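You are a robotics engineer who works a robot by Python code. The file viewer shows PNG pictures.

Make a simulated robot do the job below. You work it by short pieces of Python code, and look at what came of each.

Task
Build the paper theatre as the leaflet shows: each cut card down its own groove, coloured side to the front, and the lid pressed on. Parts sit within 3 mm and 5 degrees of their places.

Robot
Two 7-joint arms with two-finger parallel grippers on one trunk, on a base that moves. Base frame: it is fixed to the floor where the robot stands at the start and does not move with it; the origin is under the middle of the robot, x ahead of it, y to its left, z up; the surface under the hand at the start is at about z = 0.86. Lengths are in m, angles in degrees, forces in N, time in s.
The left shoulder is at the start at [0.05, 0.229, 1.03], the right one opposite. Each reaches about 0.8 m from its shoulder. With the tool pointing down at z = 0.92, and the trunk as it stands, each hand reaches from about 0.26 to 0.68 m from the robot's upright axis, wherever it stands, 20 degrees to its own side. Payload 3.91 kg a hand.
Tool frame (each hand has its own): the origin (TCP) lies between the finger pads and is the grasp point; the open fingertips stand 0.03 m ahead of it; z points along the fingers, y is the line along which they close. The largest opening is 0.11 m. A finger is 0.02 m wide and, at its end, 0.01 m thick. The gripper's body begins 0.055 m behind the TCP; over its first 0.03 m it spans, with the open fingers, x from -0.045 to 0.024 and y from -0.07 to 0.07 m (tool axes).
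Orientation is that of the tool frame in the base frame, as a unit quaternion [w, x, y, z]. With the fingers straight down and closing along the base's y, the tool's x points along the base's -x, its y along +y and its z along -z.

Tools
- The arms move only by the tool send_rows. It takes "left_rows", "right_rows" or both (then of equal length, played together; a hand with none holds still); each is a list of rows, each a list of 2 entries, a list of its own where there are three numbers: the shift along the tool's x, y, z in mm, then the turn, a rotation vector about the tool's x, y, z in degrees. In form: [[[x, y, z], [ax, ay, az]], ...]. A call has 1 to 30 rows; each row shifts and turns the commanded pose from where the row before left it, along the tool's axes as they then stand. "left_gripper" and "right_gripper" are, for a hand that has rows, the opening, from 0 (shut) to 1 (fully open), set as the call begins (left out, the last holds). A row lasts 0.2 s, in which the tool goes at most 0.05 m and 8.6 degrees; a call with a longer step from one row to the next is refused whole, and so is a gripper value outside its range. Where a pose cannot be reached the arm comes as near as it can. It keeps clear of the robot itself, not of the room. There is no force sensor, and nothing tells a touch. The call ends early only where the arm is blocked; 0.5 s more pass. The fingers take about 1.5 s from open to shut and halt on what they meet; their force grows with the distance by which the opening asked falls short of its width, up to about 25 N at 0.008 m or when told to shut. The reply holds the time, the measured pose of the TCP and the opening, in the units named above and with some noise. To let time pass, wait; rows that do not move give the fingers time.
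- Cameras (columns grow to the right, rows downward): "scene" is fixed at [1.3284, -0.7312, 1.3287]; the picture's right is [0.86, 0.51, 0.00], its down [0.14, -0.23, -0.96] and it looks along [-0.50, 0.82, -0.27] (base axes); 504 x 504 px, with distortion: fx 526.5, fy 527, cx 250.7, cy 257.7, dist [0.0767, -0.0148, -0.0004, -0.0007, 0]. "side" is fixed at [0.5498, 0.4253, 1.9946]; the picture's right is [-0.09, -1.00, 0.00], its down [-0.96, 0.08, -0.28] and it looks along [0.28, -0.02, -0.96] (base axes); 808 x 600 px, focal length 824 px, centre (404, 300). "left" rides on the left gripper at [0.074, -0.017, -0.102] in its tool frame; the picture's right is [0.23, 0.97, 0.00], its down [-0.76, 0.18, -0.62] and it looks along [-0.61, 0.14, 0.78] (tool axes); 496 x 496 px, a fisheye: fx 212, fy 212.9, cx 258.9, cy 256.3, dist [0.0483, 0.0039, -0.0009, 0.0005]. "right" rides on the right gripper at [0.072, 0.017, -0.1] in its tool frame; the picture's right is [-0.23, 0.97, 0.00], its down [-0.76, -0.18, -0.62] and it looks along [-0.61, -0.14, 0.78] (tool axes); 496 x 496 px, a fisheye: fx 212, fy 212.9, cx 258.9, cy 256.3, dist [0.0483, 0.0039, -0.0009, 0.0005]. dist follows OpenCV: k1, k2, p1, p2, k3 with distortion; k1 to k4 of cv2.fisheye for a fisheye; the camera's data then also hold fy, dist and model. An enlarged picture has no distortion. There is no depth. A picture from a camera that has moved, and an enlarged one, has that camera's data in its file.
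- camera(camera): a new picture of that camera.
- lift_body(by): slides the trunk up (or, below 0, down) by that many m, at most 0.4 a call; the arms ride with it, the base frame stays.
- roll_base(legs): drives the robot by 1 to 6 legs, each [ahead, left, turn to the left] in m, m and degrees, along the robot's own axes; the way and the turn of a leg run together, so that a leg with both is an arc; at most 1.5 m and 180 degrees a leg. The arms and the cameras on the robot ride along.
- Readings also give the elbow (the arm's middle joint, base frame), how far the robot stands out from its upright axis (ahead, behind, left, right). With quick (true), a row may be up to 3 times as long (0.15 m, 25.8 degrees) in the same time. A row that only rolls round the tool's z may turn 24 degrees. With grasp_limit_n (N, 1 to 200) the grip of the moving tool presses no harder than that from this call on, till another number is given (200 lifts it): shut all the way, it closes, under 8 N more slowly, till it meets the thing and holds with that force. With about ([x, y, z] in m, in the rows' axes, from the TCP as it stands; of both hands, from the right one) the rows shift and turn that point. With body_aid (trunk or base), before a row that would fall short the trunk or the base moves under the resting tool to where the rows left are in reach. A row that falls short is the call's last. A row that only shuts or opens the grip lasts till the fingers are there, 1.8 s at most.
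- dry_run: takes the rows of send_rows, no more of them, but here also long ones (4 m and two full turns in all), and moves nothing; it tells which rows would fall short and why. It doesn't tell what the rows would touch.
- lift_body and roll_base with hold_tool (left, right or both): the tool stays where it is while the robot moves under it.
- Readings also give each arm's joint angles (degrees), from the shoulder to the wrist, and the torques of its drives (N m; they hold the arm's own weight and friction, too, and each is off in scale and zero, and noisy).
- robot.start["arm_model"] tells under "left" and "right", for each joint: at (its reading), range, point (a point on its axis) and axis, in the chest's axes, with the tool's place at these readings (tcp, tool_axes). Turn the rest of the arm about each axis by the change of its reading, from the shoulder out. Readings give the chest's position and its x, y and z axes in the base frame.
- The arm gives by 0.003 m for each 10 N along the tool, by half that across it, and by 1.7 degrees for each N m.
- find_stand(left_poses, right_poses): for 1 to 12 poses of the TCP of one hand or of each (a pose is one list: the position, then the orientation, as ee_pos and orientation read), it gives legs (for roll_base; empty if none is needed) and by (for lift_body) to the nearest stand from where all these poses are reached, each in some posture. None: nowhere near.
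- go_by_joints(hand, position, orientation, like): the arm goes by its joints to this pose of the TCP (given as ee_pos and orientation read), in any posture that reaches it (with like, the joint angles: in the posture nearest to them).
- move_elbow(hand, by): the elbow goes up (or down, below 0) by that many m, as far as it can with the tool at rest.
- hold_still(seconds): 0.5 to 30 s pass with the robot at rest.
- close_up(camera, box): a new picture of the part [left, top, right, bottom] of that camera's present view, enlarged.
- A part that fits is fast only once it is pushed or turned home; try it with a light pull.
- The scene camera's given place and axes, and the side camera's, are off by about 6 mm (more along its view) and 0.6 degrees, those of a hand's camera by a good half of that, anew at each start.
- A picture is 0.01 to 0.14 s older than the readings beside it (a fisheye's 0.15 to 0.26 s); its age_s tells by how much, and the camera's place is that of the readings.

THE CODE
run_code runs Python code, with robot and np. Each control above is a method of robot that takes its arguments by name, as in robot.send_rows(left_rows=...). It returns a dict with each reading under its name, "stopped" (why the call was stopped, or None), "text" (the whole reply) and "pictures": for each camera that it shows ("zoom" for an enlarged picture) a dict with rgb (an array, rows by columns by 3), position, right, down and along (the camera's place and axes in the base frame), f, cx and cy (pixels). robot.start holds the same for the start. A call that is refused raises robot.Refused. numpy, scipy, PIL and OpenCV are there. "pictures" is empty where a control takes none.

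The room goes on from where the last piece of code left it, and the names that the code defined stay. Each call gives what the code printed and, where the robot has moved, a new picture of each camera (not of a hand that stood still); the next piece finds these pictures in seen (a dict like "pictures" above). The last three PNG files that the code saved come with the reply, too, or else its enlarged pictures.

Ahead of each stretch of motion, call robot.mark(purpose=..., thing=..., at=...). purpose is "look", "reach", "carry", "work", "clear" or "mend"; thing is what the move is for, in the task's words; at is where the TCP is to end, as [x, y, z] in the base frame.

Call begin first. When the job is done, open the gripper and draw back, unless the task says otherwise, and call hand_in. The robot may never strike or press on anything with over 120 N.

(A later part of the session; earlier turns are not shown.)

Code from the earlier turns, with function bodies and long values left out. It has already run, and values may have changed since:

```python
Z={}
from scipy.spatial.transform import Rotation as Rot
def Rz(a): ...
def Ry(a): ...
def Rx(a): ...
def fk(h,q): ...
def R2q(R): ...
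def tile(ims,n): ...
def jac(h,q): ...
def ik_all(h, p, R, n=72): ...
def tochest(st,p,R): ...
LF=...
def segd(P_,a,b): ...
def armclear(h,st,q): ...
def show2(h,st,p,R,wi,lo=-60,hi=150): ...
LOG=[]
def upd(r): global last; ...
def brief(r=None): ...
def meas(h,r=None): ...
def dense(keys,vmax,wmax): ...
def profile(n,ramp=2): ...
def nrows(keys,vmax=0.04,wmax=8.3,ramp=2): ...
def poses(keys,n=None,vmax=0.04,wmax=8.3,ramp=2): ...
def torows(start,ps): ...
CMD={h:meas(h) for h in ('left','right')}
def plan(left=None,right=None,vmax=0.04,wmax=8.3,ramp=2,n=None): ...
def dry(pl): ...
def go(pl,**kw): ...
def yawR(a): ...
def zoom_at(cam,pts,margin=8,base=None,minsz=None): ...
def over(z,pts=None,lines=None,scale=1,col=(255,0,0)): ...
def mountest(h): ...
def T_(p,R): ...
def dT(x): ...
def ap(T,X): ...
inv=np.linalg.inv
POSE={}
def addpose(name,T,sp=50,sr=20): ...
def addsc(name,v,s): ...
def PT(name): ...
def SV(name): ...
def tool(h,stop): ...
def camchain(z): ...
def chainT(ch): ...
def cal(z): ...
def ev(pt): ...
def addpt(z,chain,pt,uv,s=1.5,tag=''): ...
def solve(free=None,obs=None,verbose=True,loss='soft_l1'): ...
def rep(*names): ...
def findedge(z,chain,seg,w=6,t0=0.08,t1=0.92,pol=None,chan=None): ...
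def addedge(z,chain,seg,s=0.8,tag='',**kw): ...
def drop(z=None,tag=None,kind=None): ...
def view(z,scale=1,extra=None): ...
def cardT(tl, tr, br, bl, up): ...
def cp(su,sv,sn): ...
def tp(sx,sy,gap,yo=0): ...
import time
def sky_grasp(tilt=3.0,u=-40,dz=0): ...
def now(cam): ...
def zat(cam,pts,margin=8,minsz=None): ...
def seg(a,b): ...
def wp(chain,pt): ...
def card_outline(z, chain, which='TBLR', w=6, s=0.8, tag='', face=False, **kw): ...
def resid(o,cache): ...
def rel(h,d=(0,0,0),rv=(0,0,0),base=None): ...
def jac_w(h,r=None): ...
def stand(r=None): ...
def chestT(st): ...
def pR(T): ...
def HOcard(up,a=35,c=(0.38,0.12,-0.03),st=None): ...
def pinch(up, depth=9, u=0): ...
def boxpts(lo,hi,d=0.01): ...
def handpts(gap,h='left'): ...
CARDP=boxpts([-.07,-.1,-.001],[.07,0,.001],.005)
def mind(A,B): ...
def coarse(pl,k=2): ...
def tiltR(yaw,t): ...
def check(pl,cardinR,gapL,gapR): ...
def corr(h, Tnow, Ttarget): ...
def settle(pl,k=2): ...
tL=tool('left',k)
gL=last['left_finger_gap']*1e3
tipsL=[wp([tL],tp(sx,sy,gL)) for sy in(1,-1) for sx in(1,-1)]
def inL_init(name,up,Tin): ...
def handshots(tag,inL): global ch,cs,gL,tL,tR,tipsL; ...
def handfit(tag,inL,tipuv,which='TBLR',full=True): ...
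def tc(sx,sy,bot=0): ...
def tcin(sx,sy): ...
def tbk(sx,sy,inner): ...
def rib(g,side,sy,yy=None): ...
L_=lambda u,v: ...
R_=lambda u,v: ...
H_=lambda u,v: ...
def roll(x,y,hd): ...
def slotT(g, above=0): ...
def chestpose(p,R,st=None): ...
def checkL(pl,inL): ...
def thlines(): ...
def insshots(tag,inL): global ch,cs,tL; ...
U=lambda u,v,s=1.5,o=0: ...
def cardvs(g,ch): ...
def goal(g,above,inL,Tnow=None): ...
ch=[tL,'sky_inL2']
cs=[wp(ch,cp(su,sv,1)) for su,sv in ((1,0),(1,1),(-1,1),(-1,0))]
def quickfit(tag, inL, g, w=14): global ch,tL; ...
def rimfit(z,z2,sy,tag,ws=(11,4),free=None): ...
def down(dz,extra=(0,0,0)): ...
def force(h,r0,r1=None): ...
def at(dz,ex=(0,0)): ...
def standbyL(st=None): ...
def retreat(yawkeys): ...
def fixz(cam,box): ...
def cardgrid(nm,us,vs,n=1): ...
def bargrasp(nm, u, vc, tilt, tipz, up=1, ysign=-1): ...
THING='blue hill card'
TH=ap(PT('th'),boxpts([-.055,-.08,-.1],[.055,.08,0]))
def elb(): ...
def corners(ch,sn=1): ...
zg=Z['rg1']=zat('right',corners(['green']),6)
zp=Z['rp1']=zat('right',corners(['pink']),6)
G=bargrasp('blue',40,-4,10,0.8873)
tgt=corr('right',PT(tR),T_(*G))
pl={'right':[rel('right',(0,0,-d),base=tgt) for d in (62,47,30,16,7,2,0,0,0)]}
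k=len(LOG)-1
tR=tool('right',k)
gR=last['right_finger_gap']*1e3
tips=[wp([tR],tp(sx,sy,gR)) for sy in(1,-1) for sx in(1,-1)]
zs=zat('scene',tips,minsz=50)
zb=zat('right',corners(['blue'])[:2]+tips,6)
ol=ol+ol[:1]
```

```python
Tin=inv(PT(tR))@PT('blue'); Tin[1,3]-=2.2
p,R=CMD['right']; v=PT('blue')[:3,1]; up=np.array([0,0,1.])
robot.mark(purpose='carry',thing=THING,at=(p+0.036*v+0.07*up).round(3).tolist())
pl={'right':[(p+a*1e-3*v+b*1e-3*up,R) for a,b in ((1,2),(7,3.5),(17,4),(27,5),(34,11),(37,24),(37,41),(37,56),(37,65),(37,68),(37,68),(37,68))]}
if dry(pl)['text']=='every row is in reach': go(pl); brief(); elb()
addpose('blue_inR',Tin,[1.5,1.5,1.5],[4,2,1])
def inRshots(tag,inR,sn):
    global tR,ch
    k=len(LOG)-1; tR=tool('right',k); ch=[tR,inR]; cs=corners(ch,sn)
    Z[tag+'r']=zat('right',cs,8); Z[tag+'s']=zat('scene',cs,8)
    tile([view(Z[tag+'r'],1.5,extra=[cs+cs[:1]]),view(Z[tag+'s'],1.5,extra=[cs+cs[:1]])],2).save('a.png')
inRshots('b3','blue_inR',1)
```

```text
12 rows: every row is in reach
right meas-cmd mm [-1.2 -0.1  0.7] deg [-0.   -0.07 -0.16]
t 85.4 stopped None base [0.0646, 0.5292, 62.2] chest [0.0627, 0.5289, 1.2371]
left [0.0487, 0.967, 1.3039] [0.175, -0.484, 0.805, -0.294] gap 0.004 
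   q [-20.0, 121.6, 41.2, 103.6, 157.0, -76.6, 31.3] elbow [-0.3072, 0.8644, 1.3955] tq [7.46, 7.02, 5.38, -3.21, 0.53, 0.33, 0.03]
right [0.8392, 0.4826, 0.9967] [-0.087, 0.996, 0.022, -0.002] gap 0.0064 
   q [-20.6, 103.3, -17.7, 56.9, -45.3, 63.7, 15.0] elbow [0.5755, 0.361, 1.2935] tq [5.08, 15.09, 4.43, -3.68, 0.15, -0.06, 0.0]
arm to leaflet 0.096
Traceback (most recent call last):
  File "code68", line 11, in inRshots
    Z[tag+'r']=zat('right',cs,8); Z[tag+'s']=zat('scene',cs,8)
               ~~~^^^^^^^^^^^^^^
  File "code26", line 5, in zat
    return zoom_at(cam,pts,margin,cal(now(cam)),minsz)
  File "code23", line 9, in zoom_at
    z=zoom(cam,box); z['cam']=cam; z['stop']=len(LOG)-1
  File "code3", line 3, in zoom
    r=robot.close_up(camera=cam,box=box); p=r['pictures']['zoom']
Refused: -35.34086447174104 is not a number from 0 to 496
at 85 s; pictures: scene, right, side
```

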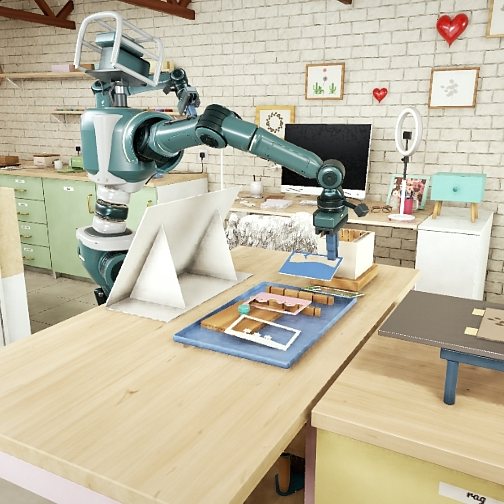

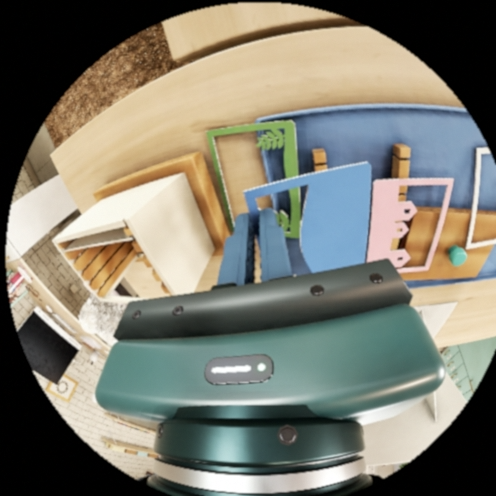

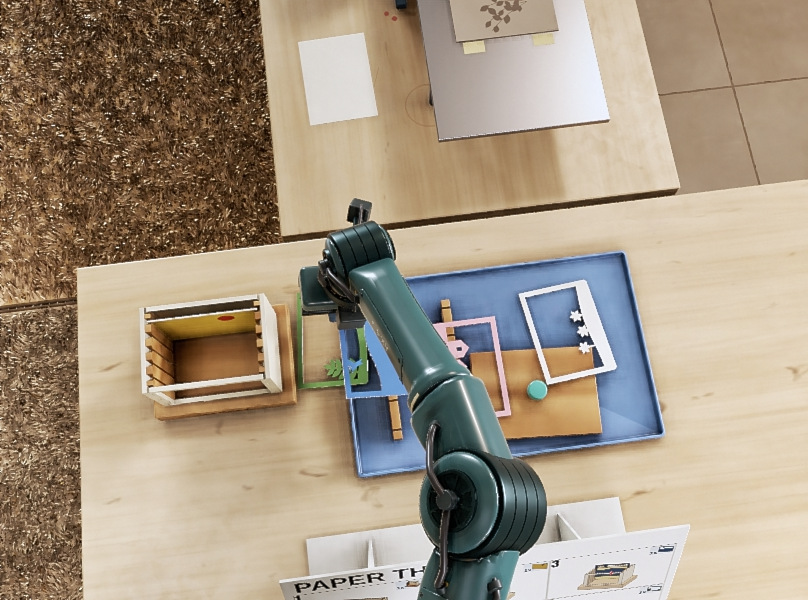

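```python
Tin[1,3]+=2.2-0.0022; addpose('blue_inR',Tin,[1.5,1.5,1.5],[4,2,1])
inRshots('b3','blue_inR',1)
for w in (10,4):
    drop(tag='b3')
    z=Z['b3r']; addedge(z,ch,seg(cp(1,0,1),cp(1,1,1)),w=w,tag='b3 R'); addedge(z,ch,seg(cp(1,1,1),cp(-1,1,1)),w=w,t0=0.04,t1=0.4,tag='b3 B'); addedge(z,ch,seg(cp(1,0,1),cp(-1,0,1)),w=w,t0=0.01,t1=0.14,tag='b3 T')
    card_outline(Z['b3s'],ch,'BLR',face=True,w=w,tag='b3s')
    solve(free=['blue_inR',tR],verbose=(w==4))
rep('blue_inR',tR); print(Rot.from_matrix(PT('blue_inR')[:3,:3]@Rx(180)).as_rotvec(degrees=True))
tile([view(Z['b3r'],1.5),view(Z['b3s'],1.5)],2).save('a.png')
st=stand(); Tc=HOcard(1,40,(0.38,0.14,-0.03)); TA=Tc@inv(PT('blue_inR')); print(pR(TA)); show2('right',st,*pR(TA),1,0,120)
print('left standby vs needed',inv(T_(*CMD['left']))@Tc@pinch(1,-45))
```

```text
no edge b3sB
rms 0.37 n 6
blue_inR x [ 0.01 -0.89  0.79  2.99 -0.64  0.29] sd [0.46 0.28 1.07 0.57 0.26 0.26] pos [-0.0406 -0.0029  0.0256]
right@30 x [-0.54  0.85  1.19  0.05 -0.   -0.03] sd [0.48 0.97 0.69 0.12 0.12 0.11] pos [0.8387 0.4819 0.9954]
[ 9.2203  0.4586 -0.3464]
(array([0.1233, 0.9726, 1.2625]), array([[ 0.4651,  0.6673, -0.5817],
       [ 0.8852, -0.3579,  0.2971],
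       [-0.0099, -0.6531, -0.7572]]))
   30 0 [ 143.   -1. -128.   83.    4.   43.   37.] 19 0.204
   60 0 [ 125.    7. -104.   83.  -37.   49.   64.] 30 0.196
   90 0 [106.   8. -78.  83. -67.  65.  78.] 31 0.164
   120 0 [ 88.  -0. -54.  83. -91.  85.  82.] 23 0.15
left standby vs needed [[ 1.      0.0021 -0.0021  0.0008]
 [-0.0021  1.     -0.0001  0.0034]
 [ 0.0021  0.0002  1.     -0.0015]
 [ 0.      0.      0.      1.    ]]
at 85 s; pictures: a.png
```

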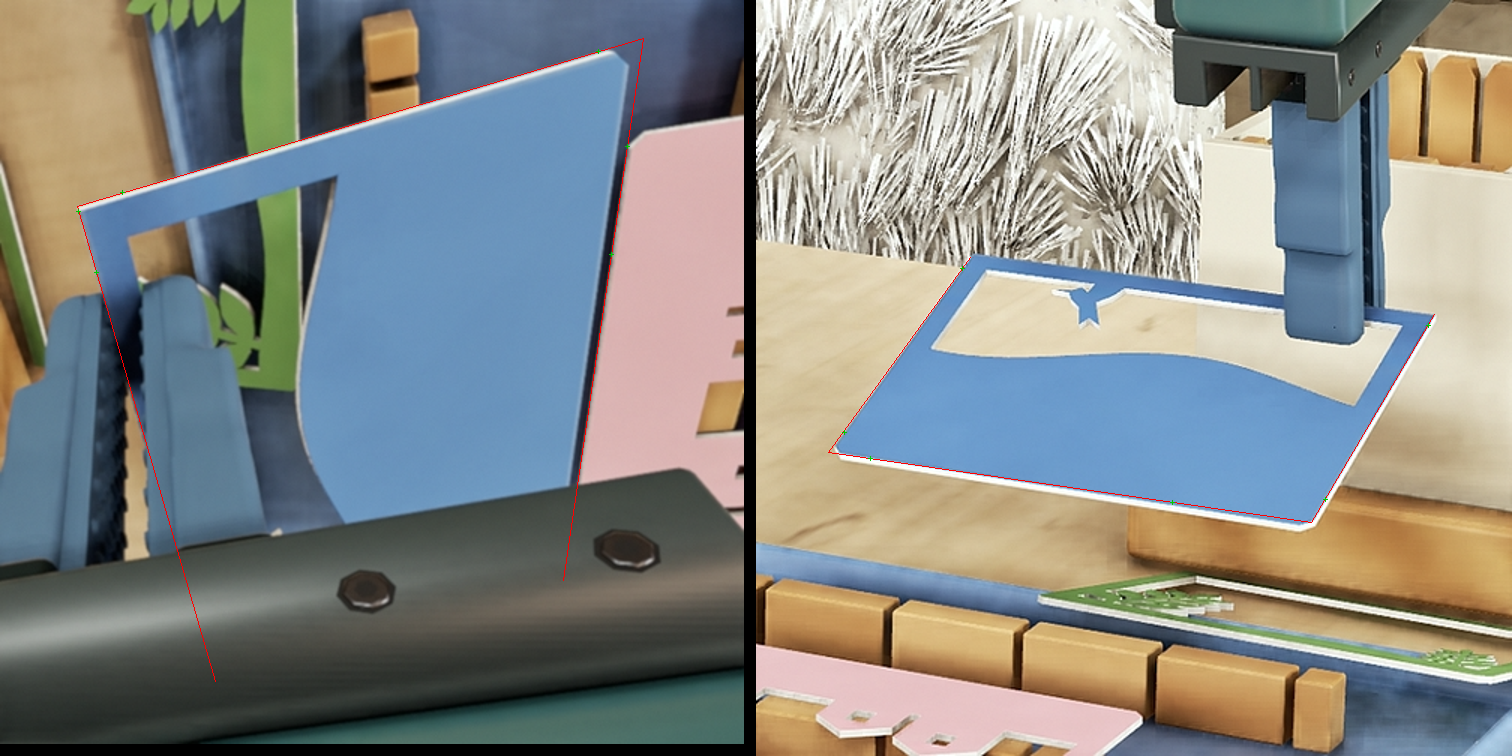

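```python
drop(tag='b3 B'); drop(tag='b3 R'); z=Z['b3r']
addpt(z,ch,lambda:[SV('W')/2-3,-SV('H'),1],U(629,68),1.5,'b3 c'); addpt(z,ch,cp(1,0,1),U(79,212),1.5,'b3 c'); addpt(z,ch,lambda:[SV('W')/2,-SV('H')+3,1],U(612,55),1.5,'b3 c')
solve(free=['blue_inR',tR]); rep('blue_inR',tR); print(Rot.from_matrix(PT('blue_inR')[:3,:3]@Rx(180)).as_rotvec(degrees=True))
Tc=HOcard(1,40,(0.38,0.14,-0.03)); TA=Tc@inv(PT('blue_inR'))
yA=np.degrees(np.arctan2(TA[1,1],TA[0,1])); print(yA)
def tiltR2(yaw,t): return yawR(yaw)@Rx(t)
pl=plan(right=[([0.80,0.52,1.13],yawR(-78)@Rx(-5)),([0.62,0.74,1.25],tiltR2(-55,10)),([0.36,0.92,1.28],tiltR2(-35,28)),pR(TA)],vmax=0.04)
pl['left']=[CMD['left']]*len(pl['right']); check(pl,PT('blue_inR'),0.028,0.008); del pl['left']
dry(pl)
for i in range(0,len(pl['right']),3):
    pc,Rc=tochest(st,*pl['right'][i]); res=[x for x in ik_all('right',pc,Rc,36) if x[2]==1 and 0<=x[0]<=130]
    print(i,pl['right'][i][0].round(2),'b0',[int(x[0]) for x in res if x[1]==0],'b1',[int(x[0]) for x in res if x[1]==1])
```

```text
rms 0.36 n 7
blue_inR x [-1.39 -0.22 -0.29  3.95 -0.57 -0.16] sd [0.51 0.34 1.01 0.63 0.26 0.32] pos [-0.042  -0.0037  0.0266]
right@30 x [ 0.65 -0.21 -0.06  0.    0.02 -0.03] sd [0.45 0.79 0.6  0.12 0.12 0.12] pos [0.8398 0.4828 0.9968]
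[10.1818  0.3611  0.1071]
-27.619572250789673
hand-hand 0.031 card-left 0.045 leaflet 0.096
28 rows: right hand would fall short: row 22, 23, 24, 25, 26, 27, 28 (row 22: joint 2 at its end (1 is at the shoulder); short by 0.041 m and 2.0 degrees; another posture of the arm reaches the last pose; with body_aid the robot looks for a place from which the rows are in reach)
0 [0.84 0.48 1.01] b0 [0, 10, 90, 100, 110, 120, 130] b1 [0, 10, 20, 30, 40, 50, 60, 70, 80]
3 [0.81 0.51 1.11] b0 [0, 10, 20, 100, 110, 120] b1 [0, 10, 20, 30, 40, 50, 60, 70, 80, 90, 100]
6 [0.75 0.58 1.18] b0 [0, 10, 100] b1 [20, 30, 40, 50, 60, 70, 80, 90, 100]
9 [0.69 0.66 1.23] b0 [0, 90, 100] b1 [30, 40, 50, 60, 70, 80, 90, 100]
12 [0.61 0.75 1.25] b0 [80, 90, 100, 110] b1 [40, 50, 60, 70, 80, 90, 100]
15 [0.52 0.82 1.27] b0 [60, 70, 80, 90, 100, 110, 120] b1 [50, 60, 70, 80, 90]
18 [0.43 0.89 1.28] b0 [50, 60, 70, 80, 90, 100, 110, 120, 130] b1 [60, 70, 80, 90]
21 [0.32 0.93 1.28] b0 [30, 40, 50, 60, 70, 80, 90, 100, 110, 120, 130] b1 []
24 [0.2  0.96 1.27] b0 [20, 30, 40, 50, 60, 70, 80, 90, 100, 110, 120, 130] b1 []
27 [0.12 0.97 1.26] b0 [10, 20, 30, 40, 50, 60, 70, 80, 90, 100, 110, 120, 130] b1 []
at 85 s; pictures: scene, side
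```

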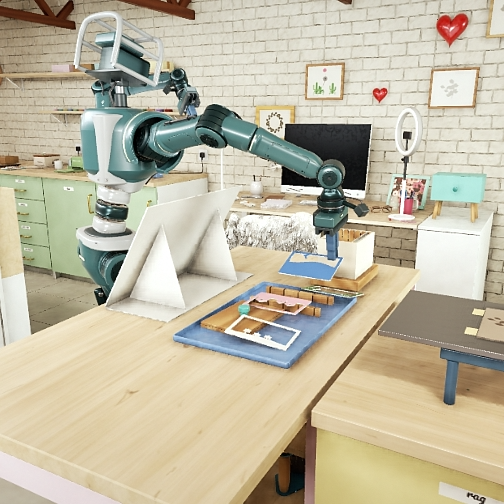

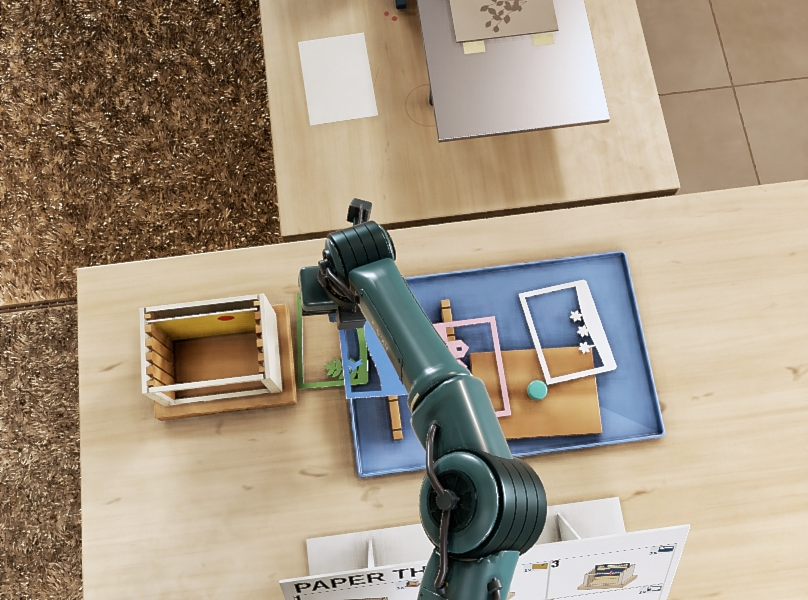

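```python
def iksw(h,pose,sw,bi,wi,st=None):
    pc,Rc=tochest(st or stand(),*pose); r=[x for x in ik_all(h,pc,Rc,72) if x[1]==bi and x[2]==wi]
    return min(r,key=lambda x:abs(x[0]-sw))[3]
def simj(h,q0,q1,obj,other,st=None,n=21,verbose=True):
    st=st or stand(); C=chestT(st); p0=ap(C,fk(h,q0)[0]); p1=ap(C,fk(h,q1)[0]); out=[]
    for s in np.linspace(0,1,n):
        q=q0+(q1-q0)*s; p,R,pts,_=fk(h,q); T=C@T_(p,R); H=ap(T,handpts(0.01,h))
        if obj is not None: H=np.vstack([H,ap(T@obj,CARDP)])
        out.append([segd(T[:3,3][None],p0,p1),mind(H,LF),mind(H,TH),mind(H,other),armclear(h,st,q),np.degrees(np.arccos(-T[2,2]))])
        if verbose and int(round(s*(n-1)))%2==0: print(round(s,2),T[:3,3].round(2),'elbow',ap(C,pts[3]).round(2),np.round(out[-1],3))
    out=np.array(out); print('max off line',out[:,0].max().round(3),'min leaflet, theatre, other hand, arm',out[:,1:5].min(0).round(3))
LIFT=([0.80,0.52,1.15],yawR(-78)@Rx(-3))
HLp=ap(T_(*CMD['left']),handpts(0.028))
for sw1 in (50,80):
    q0=iksw('right',LIFT,55,1,1); q1=iksw('right',pR(TA),sw1,0,1); print(q0.round(),q1.round()); simj('right',q0,q1,PT('blue_inR'),HLp)
```

```text
[ -6. 119. -17.  70. -57.  82.  24.] [ 131.    5. -112.   82.  -25.   47.   56.]
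0.0 [0.8  0.52 1.15] elbow [0.55 0.37 1.38] [0.    0.163 0.136 0.754 0.155 2.998]
0.1 [0.79 0.53 1.09] elbow [0.56 0.33 1.32] [ 0.063  0.153  0.077  0.758  0.121 13.076]
0.2 [0.76 0.58 1.04] elbow [0.57 0.33 1.26] [ 0.125  0.147  0.003  0.714  0.074 28.655]
0.3 [0.71 0.67 1.01] elbow [0.58 0.36 1.21] [ 0.176  0.144  0.016  0.643  0.028 42.945]
0.4 [0.65 0.78 1.03] elbow [0.59 0.41 1.18] [ 0.208  0.166  0.02   0.55   0.002 54.898]
0.5 [0.57 0.87 1.07] elbow [0.59 0.47 1.17] [ 0.214  0.202  0.106  0.442 -0.002 63.391]
0.6 [0.48 0.95 1.13] elbow [0.59 0.54 1.19] [ 0.194  0.245  0.212  0.327  0.016 67.412]
0.7 [0.37 0.99 1.2 ] elbow [0.57 0.61 1.24] [ 0.153  0.308  0.337  0.215  0.058 66.42 ]
0.8 [0.27 1.   1.24] elbow [0.53 0.65 1.3 ] [ 0.099  0.376  0.458  0.118  0.118 60.653]
0.9 [0.18 0.99 1.27] elbow [0.47 0.67 1.37] [ 0.044  0.437  0.562  0.058  0.171 51.155]
1.0 [0.12 0.97 1.26] elbow [0.41 0.67 1.44] [ 0.     0.48   0.629  0.03   0.203 39.814]
max off line 0.214 min leaflet, theatre, other hand, arm [ 0.144  0.003  0.03  -0.003]
[ -6. 119. -17.  70. -57.  82.  24.] [112.   8. -87.  82. -59.  60.  74.]
0.0 [0.8  0.52 1.15] elbow [0.55 0.37 1.38] [0.    0.163 0.136 0.754 0.155 2.998]
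0.1 [0.79 0.52 1.09] elbow [0.56 0.34 1.32] [0.059 0.156 0.081 0.763 0.123 9.635]
0.2 [0.76 0.57 1.04] elbow [0.57 0.33 1.27] [ 0.119  0.153  0.016  0.728  0.077 21.928]
0.3 [0.73 0.64 1.01] elbow [0.58 0.35 1.21] [ 0.172  0.149  0.01   0.67   0.031 33.427]
0.4 [0.68 0.74 1.  ] elbow [0.58 0.39 1.17] [ 0.209  0.15   0.02   0.591 -0.001 43.407]
0.5 [0.61 0.84 1.03] elbow [0.59 0.46 1.16] [ 0.225  0.189  0.063  0.495 -0.015 51.096]
0.6 [0.52 0.92 1.08] elbow [0.58 0.52 1.16] [ 0.217  0.23   0.179  0.387 -0.011 55.76 ]
0.7 [0.43 0.97 1.15] elbow [0.57 0.59 1.19] [ 0.185  0.288  0.296  0.274  0.013 56.858]
0.8 [0.32 1.   1.21] elbow [0.54 0.65 1.24] [ 0.133  0.356  0.421  0.165  0.069 54.234]
0.9 [0.22 0.99 1.25] elbow [0.5  0.69 1.29] [ 0.069  0.425  0.54   0.081  0.128 48.243]
1.0 [0.12 0.97 1.26] elbow [0.44 0.71 1.36] [ 0.     0.48   0.629  0.03   0.176 39.815]
max off line 0.225 min leaflet, theatre, other hand, arm [ 0.144  0.001  0.03  -0.016]
at 85 s; pictures: none, as the robot has not moved
```

```python
def HOc(up,a,c,yaw=0,pitch=0):
    a=np.radians(a); v=np.array([0,np.sin(a),np.cos(a)]); zA=np.array([0,np.cos(a),-np.sin(a)]); n=-up*zA; M=Rz(yaw)@Ry(pitch)
    return T_(np.array(c),M@np.array([np.cross(v,n),v,n]).T)      # chest frame, c = middle of the top edge
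def best1(h,T,wi,bi=1):
    r=[x for x in ik_all(h,T[:3,3],T[:3,:3],24) if x[1]==bi and x[2]==wi and 10<=x[0]<=110]
    if not r: return -1,None
    x=max(r,key=lambda x:x[4]); return x[4],x
rng=np.random.default_rng(0); res=[]; t=time.time()
inR=PT('blue_inR')
while time.time()-t<40:
    a=rng.uniform(25,65); c=rng.uniform([0.24,-0.1,-0.15],[0.42,0.12,0.12]); yaw=rng.uniform(-30,30); pitch=rng.uniform(-30,30)
    Tc_=HOc(1,a,c,yaw,pitch); mA,xA=best1('right',Tc_@inv(inR),1)
    if mA<8: continue
    mB,xB=best1('left',Tc_@pinch(1),0)
    if mB<8: continue
    res.append((min(mA,mB),a,c,yaw,pitch,xA,xB))
res.sort(key=lambda r:-r[0])
for r in res[:15]: print(round(r[0]),round(r[1]),r[2].round(2),round(r[3]),round(r[4]),r[5][0],r[5][3].round(),r[6][0],r[6][3].round())
```

```text
11 38 [ 0.27 -0.    0.07] -16 -27 60.0 [-30. 136.  88. 132. -67.  57. 103.] 75.0 [-45. 133.  95. 131. 128. -52.  66.]
10 37 [0.25 0.01 0.04] 6 -4 75.0 [-48. 137.  87. 122. -40.  53.  70.] 75.0 [-48. 136.  99. 131. 129. -61.  99.]
10 28 [0.26 0.03 0.06] -11 -26 60.0 [-30. 135.  81. 134. -70.  38. 100.] 60.0 [-26. 134.  82. 131. 134. -58.  69.]
9 37 [0.28 0.01 0.02] 5 -3 75.0 [-51. 138.  83. 119. -42.  53.  66.] 75.0 [-49. 136.  91. 129. 129. -57.  91.]
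9 51 [ 0.29 -0.03  0.02] -14 -23 60.0 [-31. 138.  81. 130. -63.  63.  97.] 75.0 [-53. 134.  85. 133. 125. -34.  59.]
9 33 [0.32 0.02 0.08] -4 -22 75.0 [-45. 137.  87. 118. -57.  49.  74.] 75.0 [-45. 138.  94. 121. 123. -64.  76.]
9 26 [0.26 0.03 0.09] -6 -24 75.0 [-44. 133.  95. 129. -65.  45.  90.] 60.0 [-29. 138.  90. 125. 133. -67.  77.]
9 33 [ 0.25  0.04 -0.  ] -12 0 75.0 [-55. 137.  89. 135. -68.  43. 108.] 75.0 [-48. 132.  86. 130. 141. -61.  68.]
9 27 [0.32 0.03 0.04] -30 -19 75.0 [-53. 138.  96. 135. -95.  58. 128.] 75.0 [-47. 137.  85. 117. 136. -66.  40.]
9 33 [0.25 0.01 0.06] 1 -26 60.0 [-25. 133.  73. 132. -47.  37.  71.] 60.0 [-35. 138.  97. 135. 120. -60.  97.]
9 50 [ 0.29 -0.01 -0.02] -20 -7 75.0 [-52. 138.  91. 128. -67.  66. 108.] 75.0 [-56. 135.  78. 126. 146. -44.  41.]
9 39 [0.24 0.01 0.08] -25 -6 60.0 [-28. 136.  85. 127. -50.  56. 111.] 75.0 [-44. 138.  91. 117. 154. -67.  51.]
9 49 [ 0.24 -0.03  0.07] -3 -20 60.0 [-25. 136.  82. 125. -45.  62.  81.] 60.0 [-30. 135.  83. 135. 132. -36.  80.]
9 53 [ 0.34 -0.03 -0.01] -9 -25 75.0 [-52. 138.  89. 126. -78.  67.  92.] 75.0 [-57. 134.  78. 130. 116. -29.  58.]
9 42 [0.31 0.   0.01] -13 -27 75.0 [-52. 138.  96. 132. -83.  62. 104.] 60.0 [-30. 135.  62. 133. 136. -31.  47.]
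at 85 s; pictures: none, as the robot has not moved
```

```python
q0=np.array(last['right_joint angles'])
for tgt,sw in ((([0.66,0.66,1.21],tiltR2(-60,5)),85),(([0.70,0.58,1.18],tiltR2(-70,0)),90),(([0.60,0.74,1.22],tiltR2(-55,10)),75)):
    q1=iksw('right',tgt,sw,0,1); print(tgt[0],q1.round()); simj('right',q0,q1,PT('blue_inR'),HLp)
```

```text
[0.66, 0.66, 1.21] [ 159.   74. -143.   93.  -71.  101.   45.]
0.0 [0.84 0.48 1.  ] elbow [0.58 0.36 1.29] [ 0.     0.25   0.073  0.843  0.096 10.105]
0.1 [0.82 0.49 0.99] elbow [0.57 0.34 1.28] [ 0.021  0.225  0.071  0.833  0.09  14.072]
0.2 [0.79 0.5  0.99] elbow [0.57 0.33 1.27] [ 0.043  0.201  0.052  0.802  0.078 19.035]
0.3 [0.76 0.53 0.99] elbow [0.57 0.33 1.25] [ 0.068  0.175  0.02   0.766  0.064 23.88 ]
0.4 [0.74 0.57 0.99] elbow [0.57 0.33 1.24] [ 0.089  0.148  0.003  0.727  0.052 27.577]
0.5 [0.71 0.61 1.01] elbow [0.57 0.34 1.23] [ 0.104  0.123  0.024  0.688  0.047 29.3  ]
0.6 [0.69 0.64 1.04] elbow [0.58 0.36 1.23] [ 0.107  0.105  0.033  0.652  0.05  28.532]
0.7 [0.68 0.67 1.08] elbow [0.58 0.37 1.25] [ 0.099  0.089  0.038  0.623  0.06  25.165]
0.8 [0.67 0.68 1.12] elbow [0.59 0.38 1.27] [ 0.077  0.073  0.066  0.593  0.077 19.514]
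0.9 [0.66 0.68 1.16] elbow [0.58 0.38 1.29] [ 0.044  0.064  0.114  0.574  0.096 12.289]
1.0 [0.66 0.66 1.21] elbow [0.57 0.37 1.32] [0.    0.074 0.17  0.568 0.116 4.995]
max off line 0.107 min leaflet, theatre, other hand, arm [0.064 0.003 0.568 0.047]
[0.7, 0.58, 1.18] [168.  27. 144.  94. -16.  61.   8.]
0.0 [0.84 0.48 1.  ] elbow [0.58 0.36 1.29] [ 0.     0.25   0.073  0.843  0.096 10.105]
0.1 [0.85 0.63 1.14] elbow [0.57 0.34 1.27] [ 0.127  0.228  0.034  0.747  0.077 47.554]
0.2 [0.82 0.66 1.35] elbow [0.57 0.34 1.24] [ 0.221  0.275  0.231  0.682  0.053 84.429]
0.3 [0.75 0.56 1.54] elbow [0.58 0.36 1.21] [  0.362   0.333   0.425   0.693   0.033 119.525]
0.4 [0.66 0.37 1.61] elbow [0.59 0.39 1.2 ] [  0.483   0.313   0.47    0.73    0.025 147.813]
0.5 [0.6  0.18 1.55] elbow [0.6  0.43 1.21] [  0.553   0.235   0.48    0.811   0.034 146.314]
0.6 [0.57 0.08 1.38] elbow [0.6  0.47 1.25] [  0.557   0.15    0.431   0.892   0.06  118.74 ]
0.7 [0.6 0.1 1.2] elbow [0.59 0.5  1.3 ] [ 0.479  0.054  0.326  0.896  0.031 87.199]
0.8 [0.66 0.23 1.08] elbow [0.57 0.51 1.37] [ 0.318  0.008  0.242  0.829  0.059 56.14 ]
0.9 [0.7  0.41 1.08] elbow [0.52 0.5  1.44] [ 0.135  0.068  0.131  0.746  0.111 26.821]
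1.0 [0.7  0.58 1.18] elbow [0.46 0.46 1.5 ] [0.    0.073 0.158 0.637 0.115 0.003]
max off line 0.564 min leaflet, theatre, other hand, arm [0.008 0.028 0.637 0.018]
[0.6, 0.74, 1.22] [ 154.   61. -143.   94.  -57.   87.   48.]
0.0 [0.84 0.48 1.  ] elbow [0.58 0.36 1.29] [ 0.     0.25   0.073  0.843  0.096 10.105]
0.1 [0.81 0.49 0.98] elbow [0.57 0.34 1.27] [ 0.03   0.228  0.064  0.83   0.084 15.925]
0.2 [0.78 0.52 0.96] elbow [0.57 0.33 1.25] [ 0.065  0.203  0.032  0.791  0.066 22.827]
0.3 [0.75 0.57 0.96] elbow [0.57 0.34 1.23] [ 0.099  0.174  0.002  0.743  0.047 29.459]
0.4 [0.71 0.62 0.97] elbow [0.58 0.35 1.22] [ 0.126  0.148  0.003  0.69   0.035 34.6  ]
0.5 [0.68 0.68 0.99] elbow [0.59 0.38 1.22] [ 0.141  0.128  0.019  0.635  0.034 37.241]
0.6 [0.65 0.72 1.03] elbow [0.59 0.4  1.23] [ 0.14   0.113  0.058  0.585  0.044 36.744]
0.7 [0.62 0.75 1.07] elbow [0.6  0.42 1.25] [ 0.124  0.103  0.093  0.545  0.064 33.002]
0.8 [0.61 0.77 1.12] elbow [0.59 0.44 1.29] [ 0.094  0.093  0.108  0.513  0.091 26.477]
0.9 [0.6  0.76 1.17] elbow [0.58 0.44 1.33] [ 0.053  0.077  0.141  0.489  0.121 18.17 ]
1.0 [0.6  0.74 1.22] elbow [0.56 0.42 1.37] [0.    0.068 0.189 0.484 0.148 9.995]
max off line 0.142 min leaflet, theatre, other hand, arm [0.068 0.002 0.484 0.033]
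at 85 s; pictures: none, as the robot has not moved
```

```python
def track(h,q,ps,st=None,sub=4):
    st=st or stand(); q=np.array(q,float); Qs=[]
    for p,R in ps:
        pc,Rc=tochest(st,p,R)
        for _ in range(12):
            p0,R0,_,J=jac(h,q); e=np.r_[pc-p0,Rot.from_matrix(Rc@R0.T).as_rotvec()*0.3]; J=J.copy(); J[3:]*=0.3
            q+=np.degrees(0.6*J.T@np.linalg.solve(J@J.T+1e-5*np.eye(6),e))
        Qs.append(q.copy())
    return np.array(Qs)
P1=(np.array([0.83,0.47,1.10]),yawR(-86)@Rx(3))
qa=track('right',q0,plan(right=[P1])['right'])[-1]; print(qa.round())
C=chestT(st); cand=[]
for x in (0.70,0.74,0.78,0.82):
  for y in (0.50,0.56,0.62,0.68):
    for z in (1.12,1.16,1.20):
      for t in (0,15):
        tg=(np.array([x,y,z]),yawR(-70)@Ry(t)); pc,Rc=tochest(st,*tg)
        for sw,bi,wi,q1,mar,el in ik_all('right',pc,Rc,36):
            if bi==0 and wi==1 and mar>8 and 60<=sw<=110 and q1[0]>90 and q1[2]<0:
                pts=np.array([ap(C,fk('right',qa+(q1-qa)*s)[0]) for s in np.linspace(0,1,7)])
                cand.append((max(segd(p[None],pts[0],pts[-1]) for p in pts),pts[:,2].min(),tg,sw,q1,t))
cand.sort(key=lambda c:c[0])
for c in cand[:6]: print(round(c[0],3),round(c[1],3),c[2][0],c[5],c[3],c[4].round())
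simj('right',qa,cand[0][4],PT('blue_inR'),HLp)
```

```text
[ -8. 117. -30.  62. -43.  72.  17.]
0.055 1.066 [0.82 0.56 1.2 ] 15 110.0 [ 124.   86.  -99.   74. -103.  102.   26.]
0.058 1.057 [0.82 0.62 1.2 ] 15 110.0 [ 103.   78.  -77.   69. -105.  102.   30.]
0.059 1.069 [0.78 0.62 1.2 ] 15 110.0 [  99.   82.  -72.   82. -103.  105.   37.]
0.068 1.04 [0.82 0.62 1.12] 15 100.0 [  91.   83.  -78.   75. -102.   90.   33.]
0.071 1.041 [0.82 0.56 1.12] 0 100.0 [102.  82. -89.  62. -95. 102.  22.]
0.074 1.05 [0.78 0.56 1.12] 0 100.0 [107.  88. -94.  76. -93. 103.  30.]
0.0 [0.83 0.47 1.1 ] elbow [0.55 0.37 1.36] [0.    0.196 0.122 0.818 0.145 3.   ]
0.1 [0.82 0.44 1.1 ] elbow [0.55 0.34 1.35] [0.028 0.187 0.143 0.83  0.141 4.333]
0.2 [0.82 0.43 1.09] elbow [0.54 0.31 1.33] [0.046 0.18  0.151 0.835 0.131 5.947]
0.3 [0.81 0.42 1.08] elbow [0.54 0.3  1.31] [0.054 0.176 0.148 0.835 0.117 7.559]
0.4 [0.8  0.43 1.07] elbow [0.54 0.29 1.29] [0.055 0.174 0.135 0.829 0.099 8.776]
0.5 [0.8  0.45 1.07] elbow [0.55 0.29 1.27] [0.049 0.175 0.117 0.818 0.08  9.248]
0.6 [0.8  0.47 1.07] elbow [0.55 0.3  1.25] [0.041 0.177 0.098 0.802 0.066 8.795]
0.7 [0.8  0.5  1.09] elbow [0.56 0.31 1.24] [0.041 0.179 0.088 0.785 0.057 7.66 ]
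0.8 [0.81 0.53 1.11] elbow [0.57 0.33 1.24] [0.037 0.182 0.1   0.766 0.055 7.177]
0.9 [0.82 0.55 1.15] elbow [0.57 0.34 1.25] [0.025 0.187 0.131 0.749 0.059 9.613]
1.0 [0.82 0.56 1.2 ] elbow [0.58 0.35 1.26] [ 0.     0.198  0.165  0.734  0.069 15.001]
max off line 0.055 min leaflet, theatre, other hand, arm [0.174 0.088 0.734 0.055]
at 85 s; pictures: none, as the robot has not moved
```

```python
robot.mark(purpose='carry',thing=THING,at=TA[:3,3].round(3).tolist())
b0=now('right')
go(settle(plan(right=[P1]),1)); brief(); elb()
z0=Z['b3r']; z1=zat('right',corners([tool('right',len(LOG)-1),'blue_inR']),8); ol=corners([tool('right',len(LOG)-1),'blue_inR'])
tile([view(z0,1.5),view(z1,1.5,extra=[ol+ol[:1]])],2).save('a.png')
qa=np.array(last['right_joint angles']); simj('right',qa,cand[0][4],PT('blue_inR'),HLp)
```

```text
right meas-cmd mm [ 0.3 -1.6  1.1] deg [-0.01 -0.11  0.12]
t 86.8 stopped None base [0.0646, 0.5292, 62.2] chest [0.0628, 0.5289, 1.2371]
left [0.0489, 0.967, 1.3039] [0.175, -0.484, 0.805, -0.294] gap 0.004 
   q [-20.0, 121.6, 41.2, 103.6, 157.0, -76.6, 31.3] elbow [-0.3072, 0.8644, 1.3955] tq [7.45, 6.84, 5.38, -3.37, 0.56, 0.36, 0.06]
right [0.8303, 0.4684, 1.1011] [-0.026, 0.999, 0.036, 0.0] gap 0.0064 
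   q [-7.8, 116.7, -30.1, 62.0, -43.8, 72.3, 16.8] elbow [0.5553, 0.3648, 1.3645] tq [4.91, 15.14, 4.23, -4.44, 0.04, 0.02, -0.02]
arm to leaflet 0.146
0.0 [0.83 0.47 1.1 ] elbow [0.55 0.37 1.36] [0.    0.195 0.122 0.816 0.146 2.999]
0.1 [0.82 0.44 1.1 ] elbow [0.55 0.34 1.35] [0.028 0.187 0.142 0.828 0.141 4.295]
0.2 [0.82 0.43 1.09] elbow [0.54 0.31 1.33] [0.046 0.18  0.15  0.834 0.131 5.867]
0.3 [0.81 0.43 1.08] elbow [0.54 0.3  1.31] [0.054 0.176 0.147 0.834 0.117 7.443]
0.4 [0.8  0.43 1.07] elbow [0.54 0.29 1.29] [0.054 0.175 0.135 0.828 0.098 8.639]
0.5 [0.8  0.45 1.07] elbow [0.55 0.29 1.27] [0.048 0.175 0.117 0.817 0.08  9.112]
0.6 [0.8  0.48 1.07] elbow [0.55 0.3  1.25] [0.04  0.177 0.098 0.802 0.066 8.691]
0.7 [0.81 0.5  1.09] elbow [0.56 0.31 1.24] [0.04  0.179 0.089 0.784 0.057 7.629]
0.8 [0.81 0.53 1.11] elbow [0.57 0.33 1.24] [0.037 0.182 0.101 0.766 0.055 7.244]
0.9 [0.82 0.55 1.15] elbow [0.57 0.34 1.25] [0.024 0.187 0.131 0.749 0.059 9.69 ]
1.0 [0.82 0.56 1.2 ] elbow [0.58 0.35 1.26] [ 0.     0.198  0.165  0.734  0.069 15.001]
max off line 0.055 min leaflet, theatre, other hand, arm [0.175 0.089 0.734 0.055]
at 87 s; pictures: scene, right, side, a.png
```

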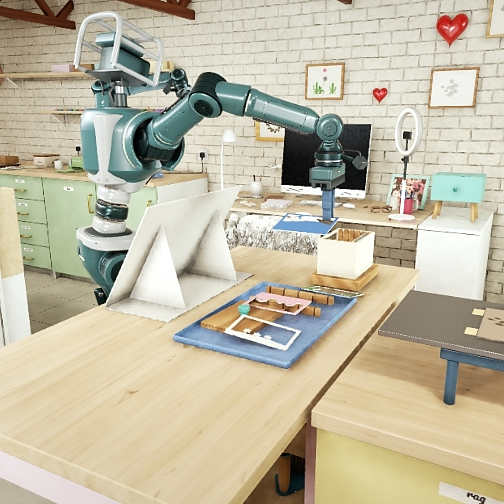

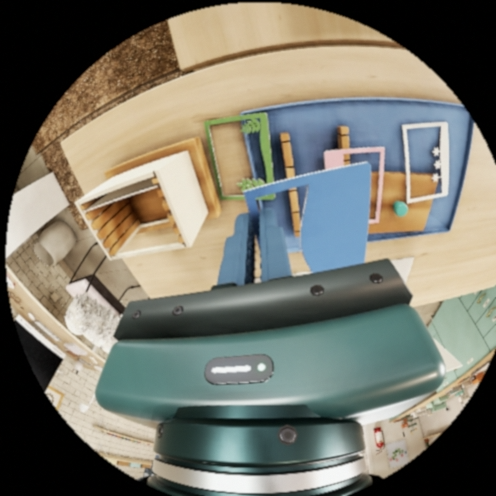

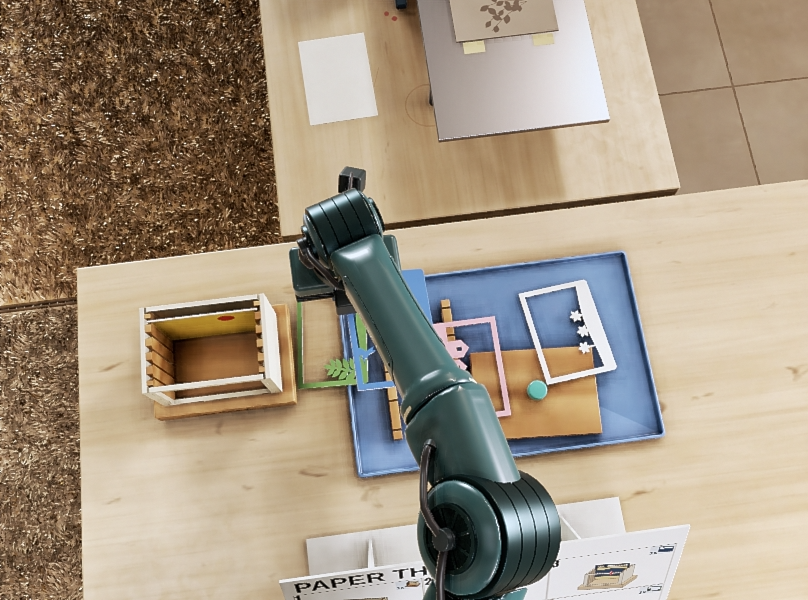

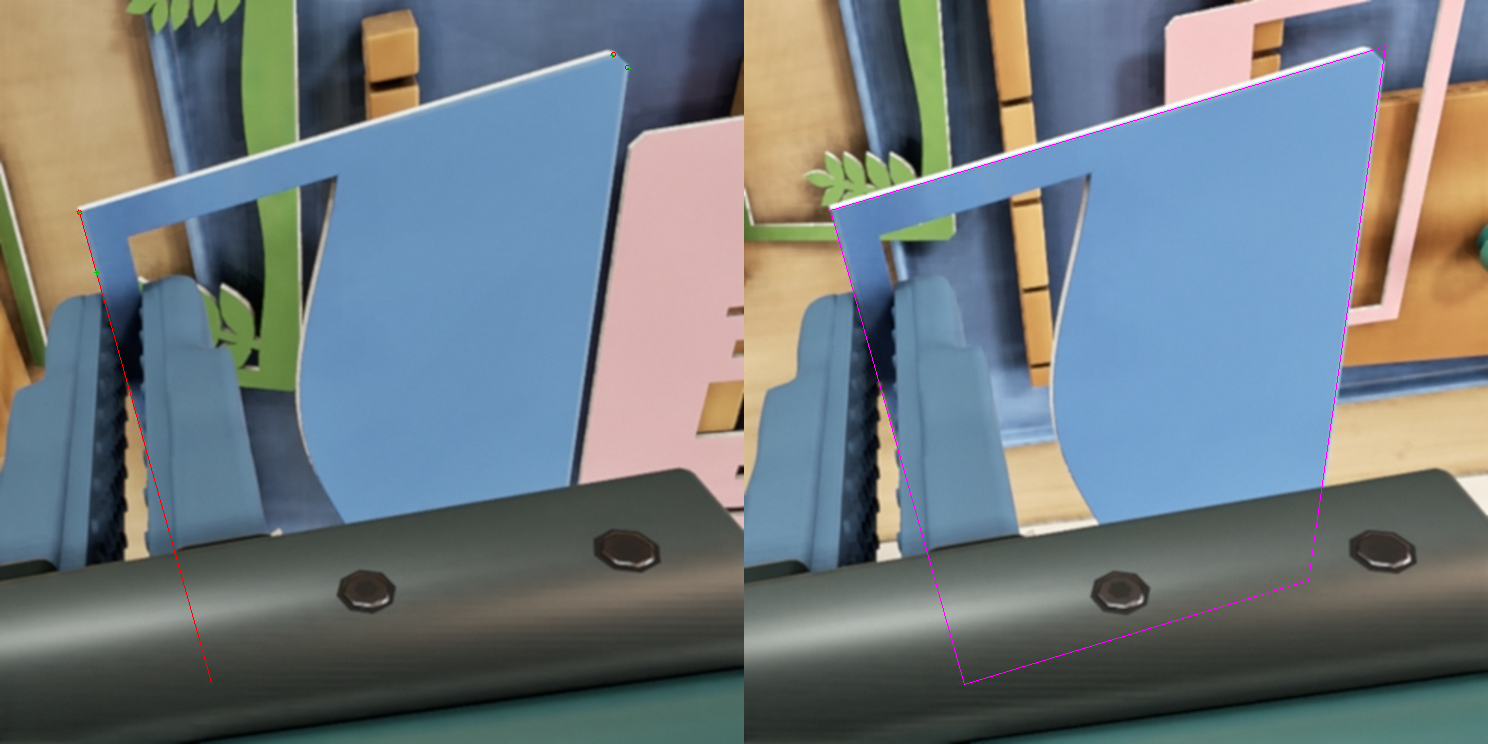

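```python
tg=cand[0][2]
r=upd(robot.go_by_joints(hand='right',position=[float(x) for x in tg[0]],orientation=R2q(tg[1]),like=[float(x) for x in cand[0][4]])); brief(); elb()
CMD['right']=meas('right')
pl=settle(plan(right=[([0.64,0.76,1.26],tiltR2(-55,10)@Ry(8)),([0.37,0.92,1.285],tiltR2(-38,26)),pR(TA)]))
Qs=track('right',last['right_joint angles'],pl['right']); print(Qs[::3].round(),[round(armclear('right',stand(),q),3) for q in Qs[::2]])
pl['left']=[CMD['left']]*len(pl['right']); check(pl,PT('blue_inR'),0.028,0.008); dry(pl)
```

```text
t 91.5 stopped None base [0.0646, 0.5292, 62.2] chest [0.064, 0.5294, 1.2386]
left [0.0487, 0.9671, 1.3039] [0.175, -0.484, 0.805, -0.294] gap 0.004 
   q [-20.1, 121.4, 41.1, 103.9, 156.8, -76.4, 31.2] elbow [-0.3092, 0.8679, 1.3977] tq [7.58, 7.05, 5.45, -3.23, 0.57, 0.38, 0.05]
right [0.8219, 0.56, 1.201] [-0.023, 0.976, 0.172, 0.128] gap 0.0064 
   q [116.8, 86.1, -90.8, 73.5, -103.1, 102.2, 25.8] elbow [0.5784, 0.3549, 1.2563] tq [5.91, -5.9, 5.84, 0.95, -0.15, -0.19, 0.07]
arm to leaflet 0.069
[[ 117.   85.  -91.   74. -102.  103.   27.]
 [ 117.   78.  -89.   80.  -94.  106.   36.]
 [ 116.   69.  -88.   84.  -84.  106.   47.]
 [ 115.   59.  -85.   86.  -75.  102.   55.]
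 [ 113.   48.  -83.   86.  -68.   97.   62.]
 [ 111.   36.  -81.   84.  -64.   90.   67.]
 [ 109.   24.  -79.   85.  -63.   80.   72.]
 [ 107.   12.  -79.   83.  -66.   69.   76.]
 [ 106.    7.  -79.   82.  -67.   66.   78.]] [np.float64(0.07), np.float64(0.078), np.float64(0.087), np.float64(0.097), np.float64(0.105), np.float64(0.112), np.float64(0.119), np.float64(0.126), np.float64(0.133), np.float64(0.142), np.float64(0.153), np.float64(0.165), np.float64(0.167)]
hand-hand 0.031 card-left 0.045 leaflet 0.123
26 rows: every row is in reach
at 92 s; pictures: scene, right, side
```

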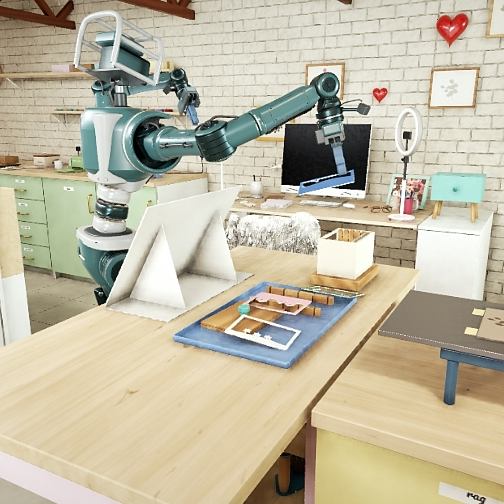

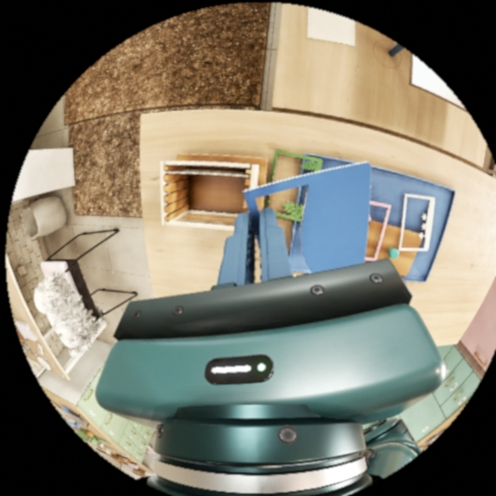

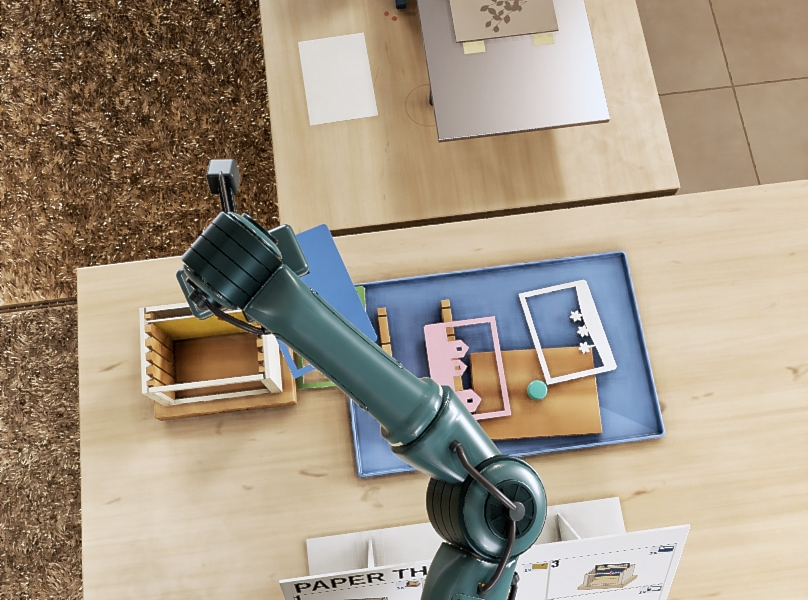

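```python
go(pl,left_gripper=0.2); brief()
def hoshots(tag,inR,up):
    global tR,tL,ch,gL,cs,tipsL
    k=len(LOG)-1; tR=tool('right',k); tL=tool('left',k); ch=[tR,inR]; gL=last['left_finger_gap']*1e3
    POSE[tR]['s'][:3]=1.3; POSE[tL]['s'][:3]=1.3
    cs=corners(ch,up); Tt=inv(PT(tL))@chainT(ch); s=1 if Tt[0,0]>0 else -1
    tipsL=[wp([tL],tp(sx,sy,gL)) for sy in(1,-1) for sx in(1,-1)]
    Z[tag+'la']=zat('left',cs[:2] if s>0 else cs[2:],10,minsz=70); Z[tag+'lb']=zat('left',(cs[2:] if s>0 else cs[:2])+tipsL,6,minsz=80); Z[tag+'ra']=zat('right',tipsL,10,minsz=70)
    ex=[cs+cs[:1],tipsL[:2],tipsL[2:]]
    tile([view(Z[tag+k_],1.3,extra=ex) for k_ in('la','lb','ra')],3).save('a.png')
    print('card in left tool',Tt[:3,3]*1e3,'\n',Tt[:3,:3])
hoshots('o2','blue_inR',1)
```

```text
right meas-cmd mm [-1.7  0.5 -3. ] deg [-0.11 -0.17 -0.11]
left meas-cmd mm [0.3 0.2 0. ] deg [-0.15  0.04 -0.05]
t 96.9 stopped None base [0.0646, 0.5292, 62.2] chest [0.0641, 0.5283, 1.236]
left [0.0488, 0.9671, 1.3039] [0.175, -0.484, 0.805, -0.294] gap 0.022 
   q [-20.0, 121.6, 41.3, 103.6, 157.0, -76.7, 31.3] elbow [-0.3078, 0.8666, 1.3944] tq [7.36, 6.44, 5.48, -3.32, 0.58, 0.32, 0.05]
right [0.1229, 0.974, 1.2604] [-0.289, 0.805, 0.487, -0.177] gap 0.0064 
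   q [107.2, 6.7, -80.4, 81.9, -65.7, 64.8, 77.4] elbow [0.4408, 0.7216, 1.3324] tq [13.07, 0.98, 6.19, -1.67, 0.07, -0.75, 0.06]
card in left tool [ 1.092   6.8502 74.5817] 
 [[-1.      0.0032  0.0001]
 [-0.0001  0.003  -1.    ]
 [-0.0032 -1.     -0.003 ]]
at 97 s; pictures: scene, right, left, side, a.png
```

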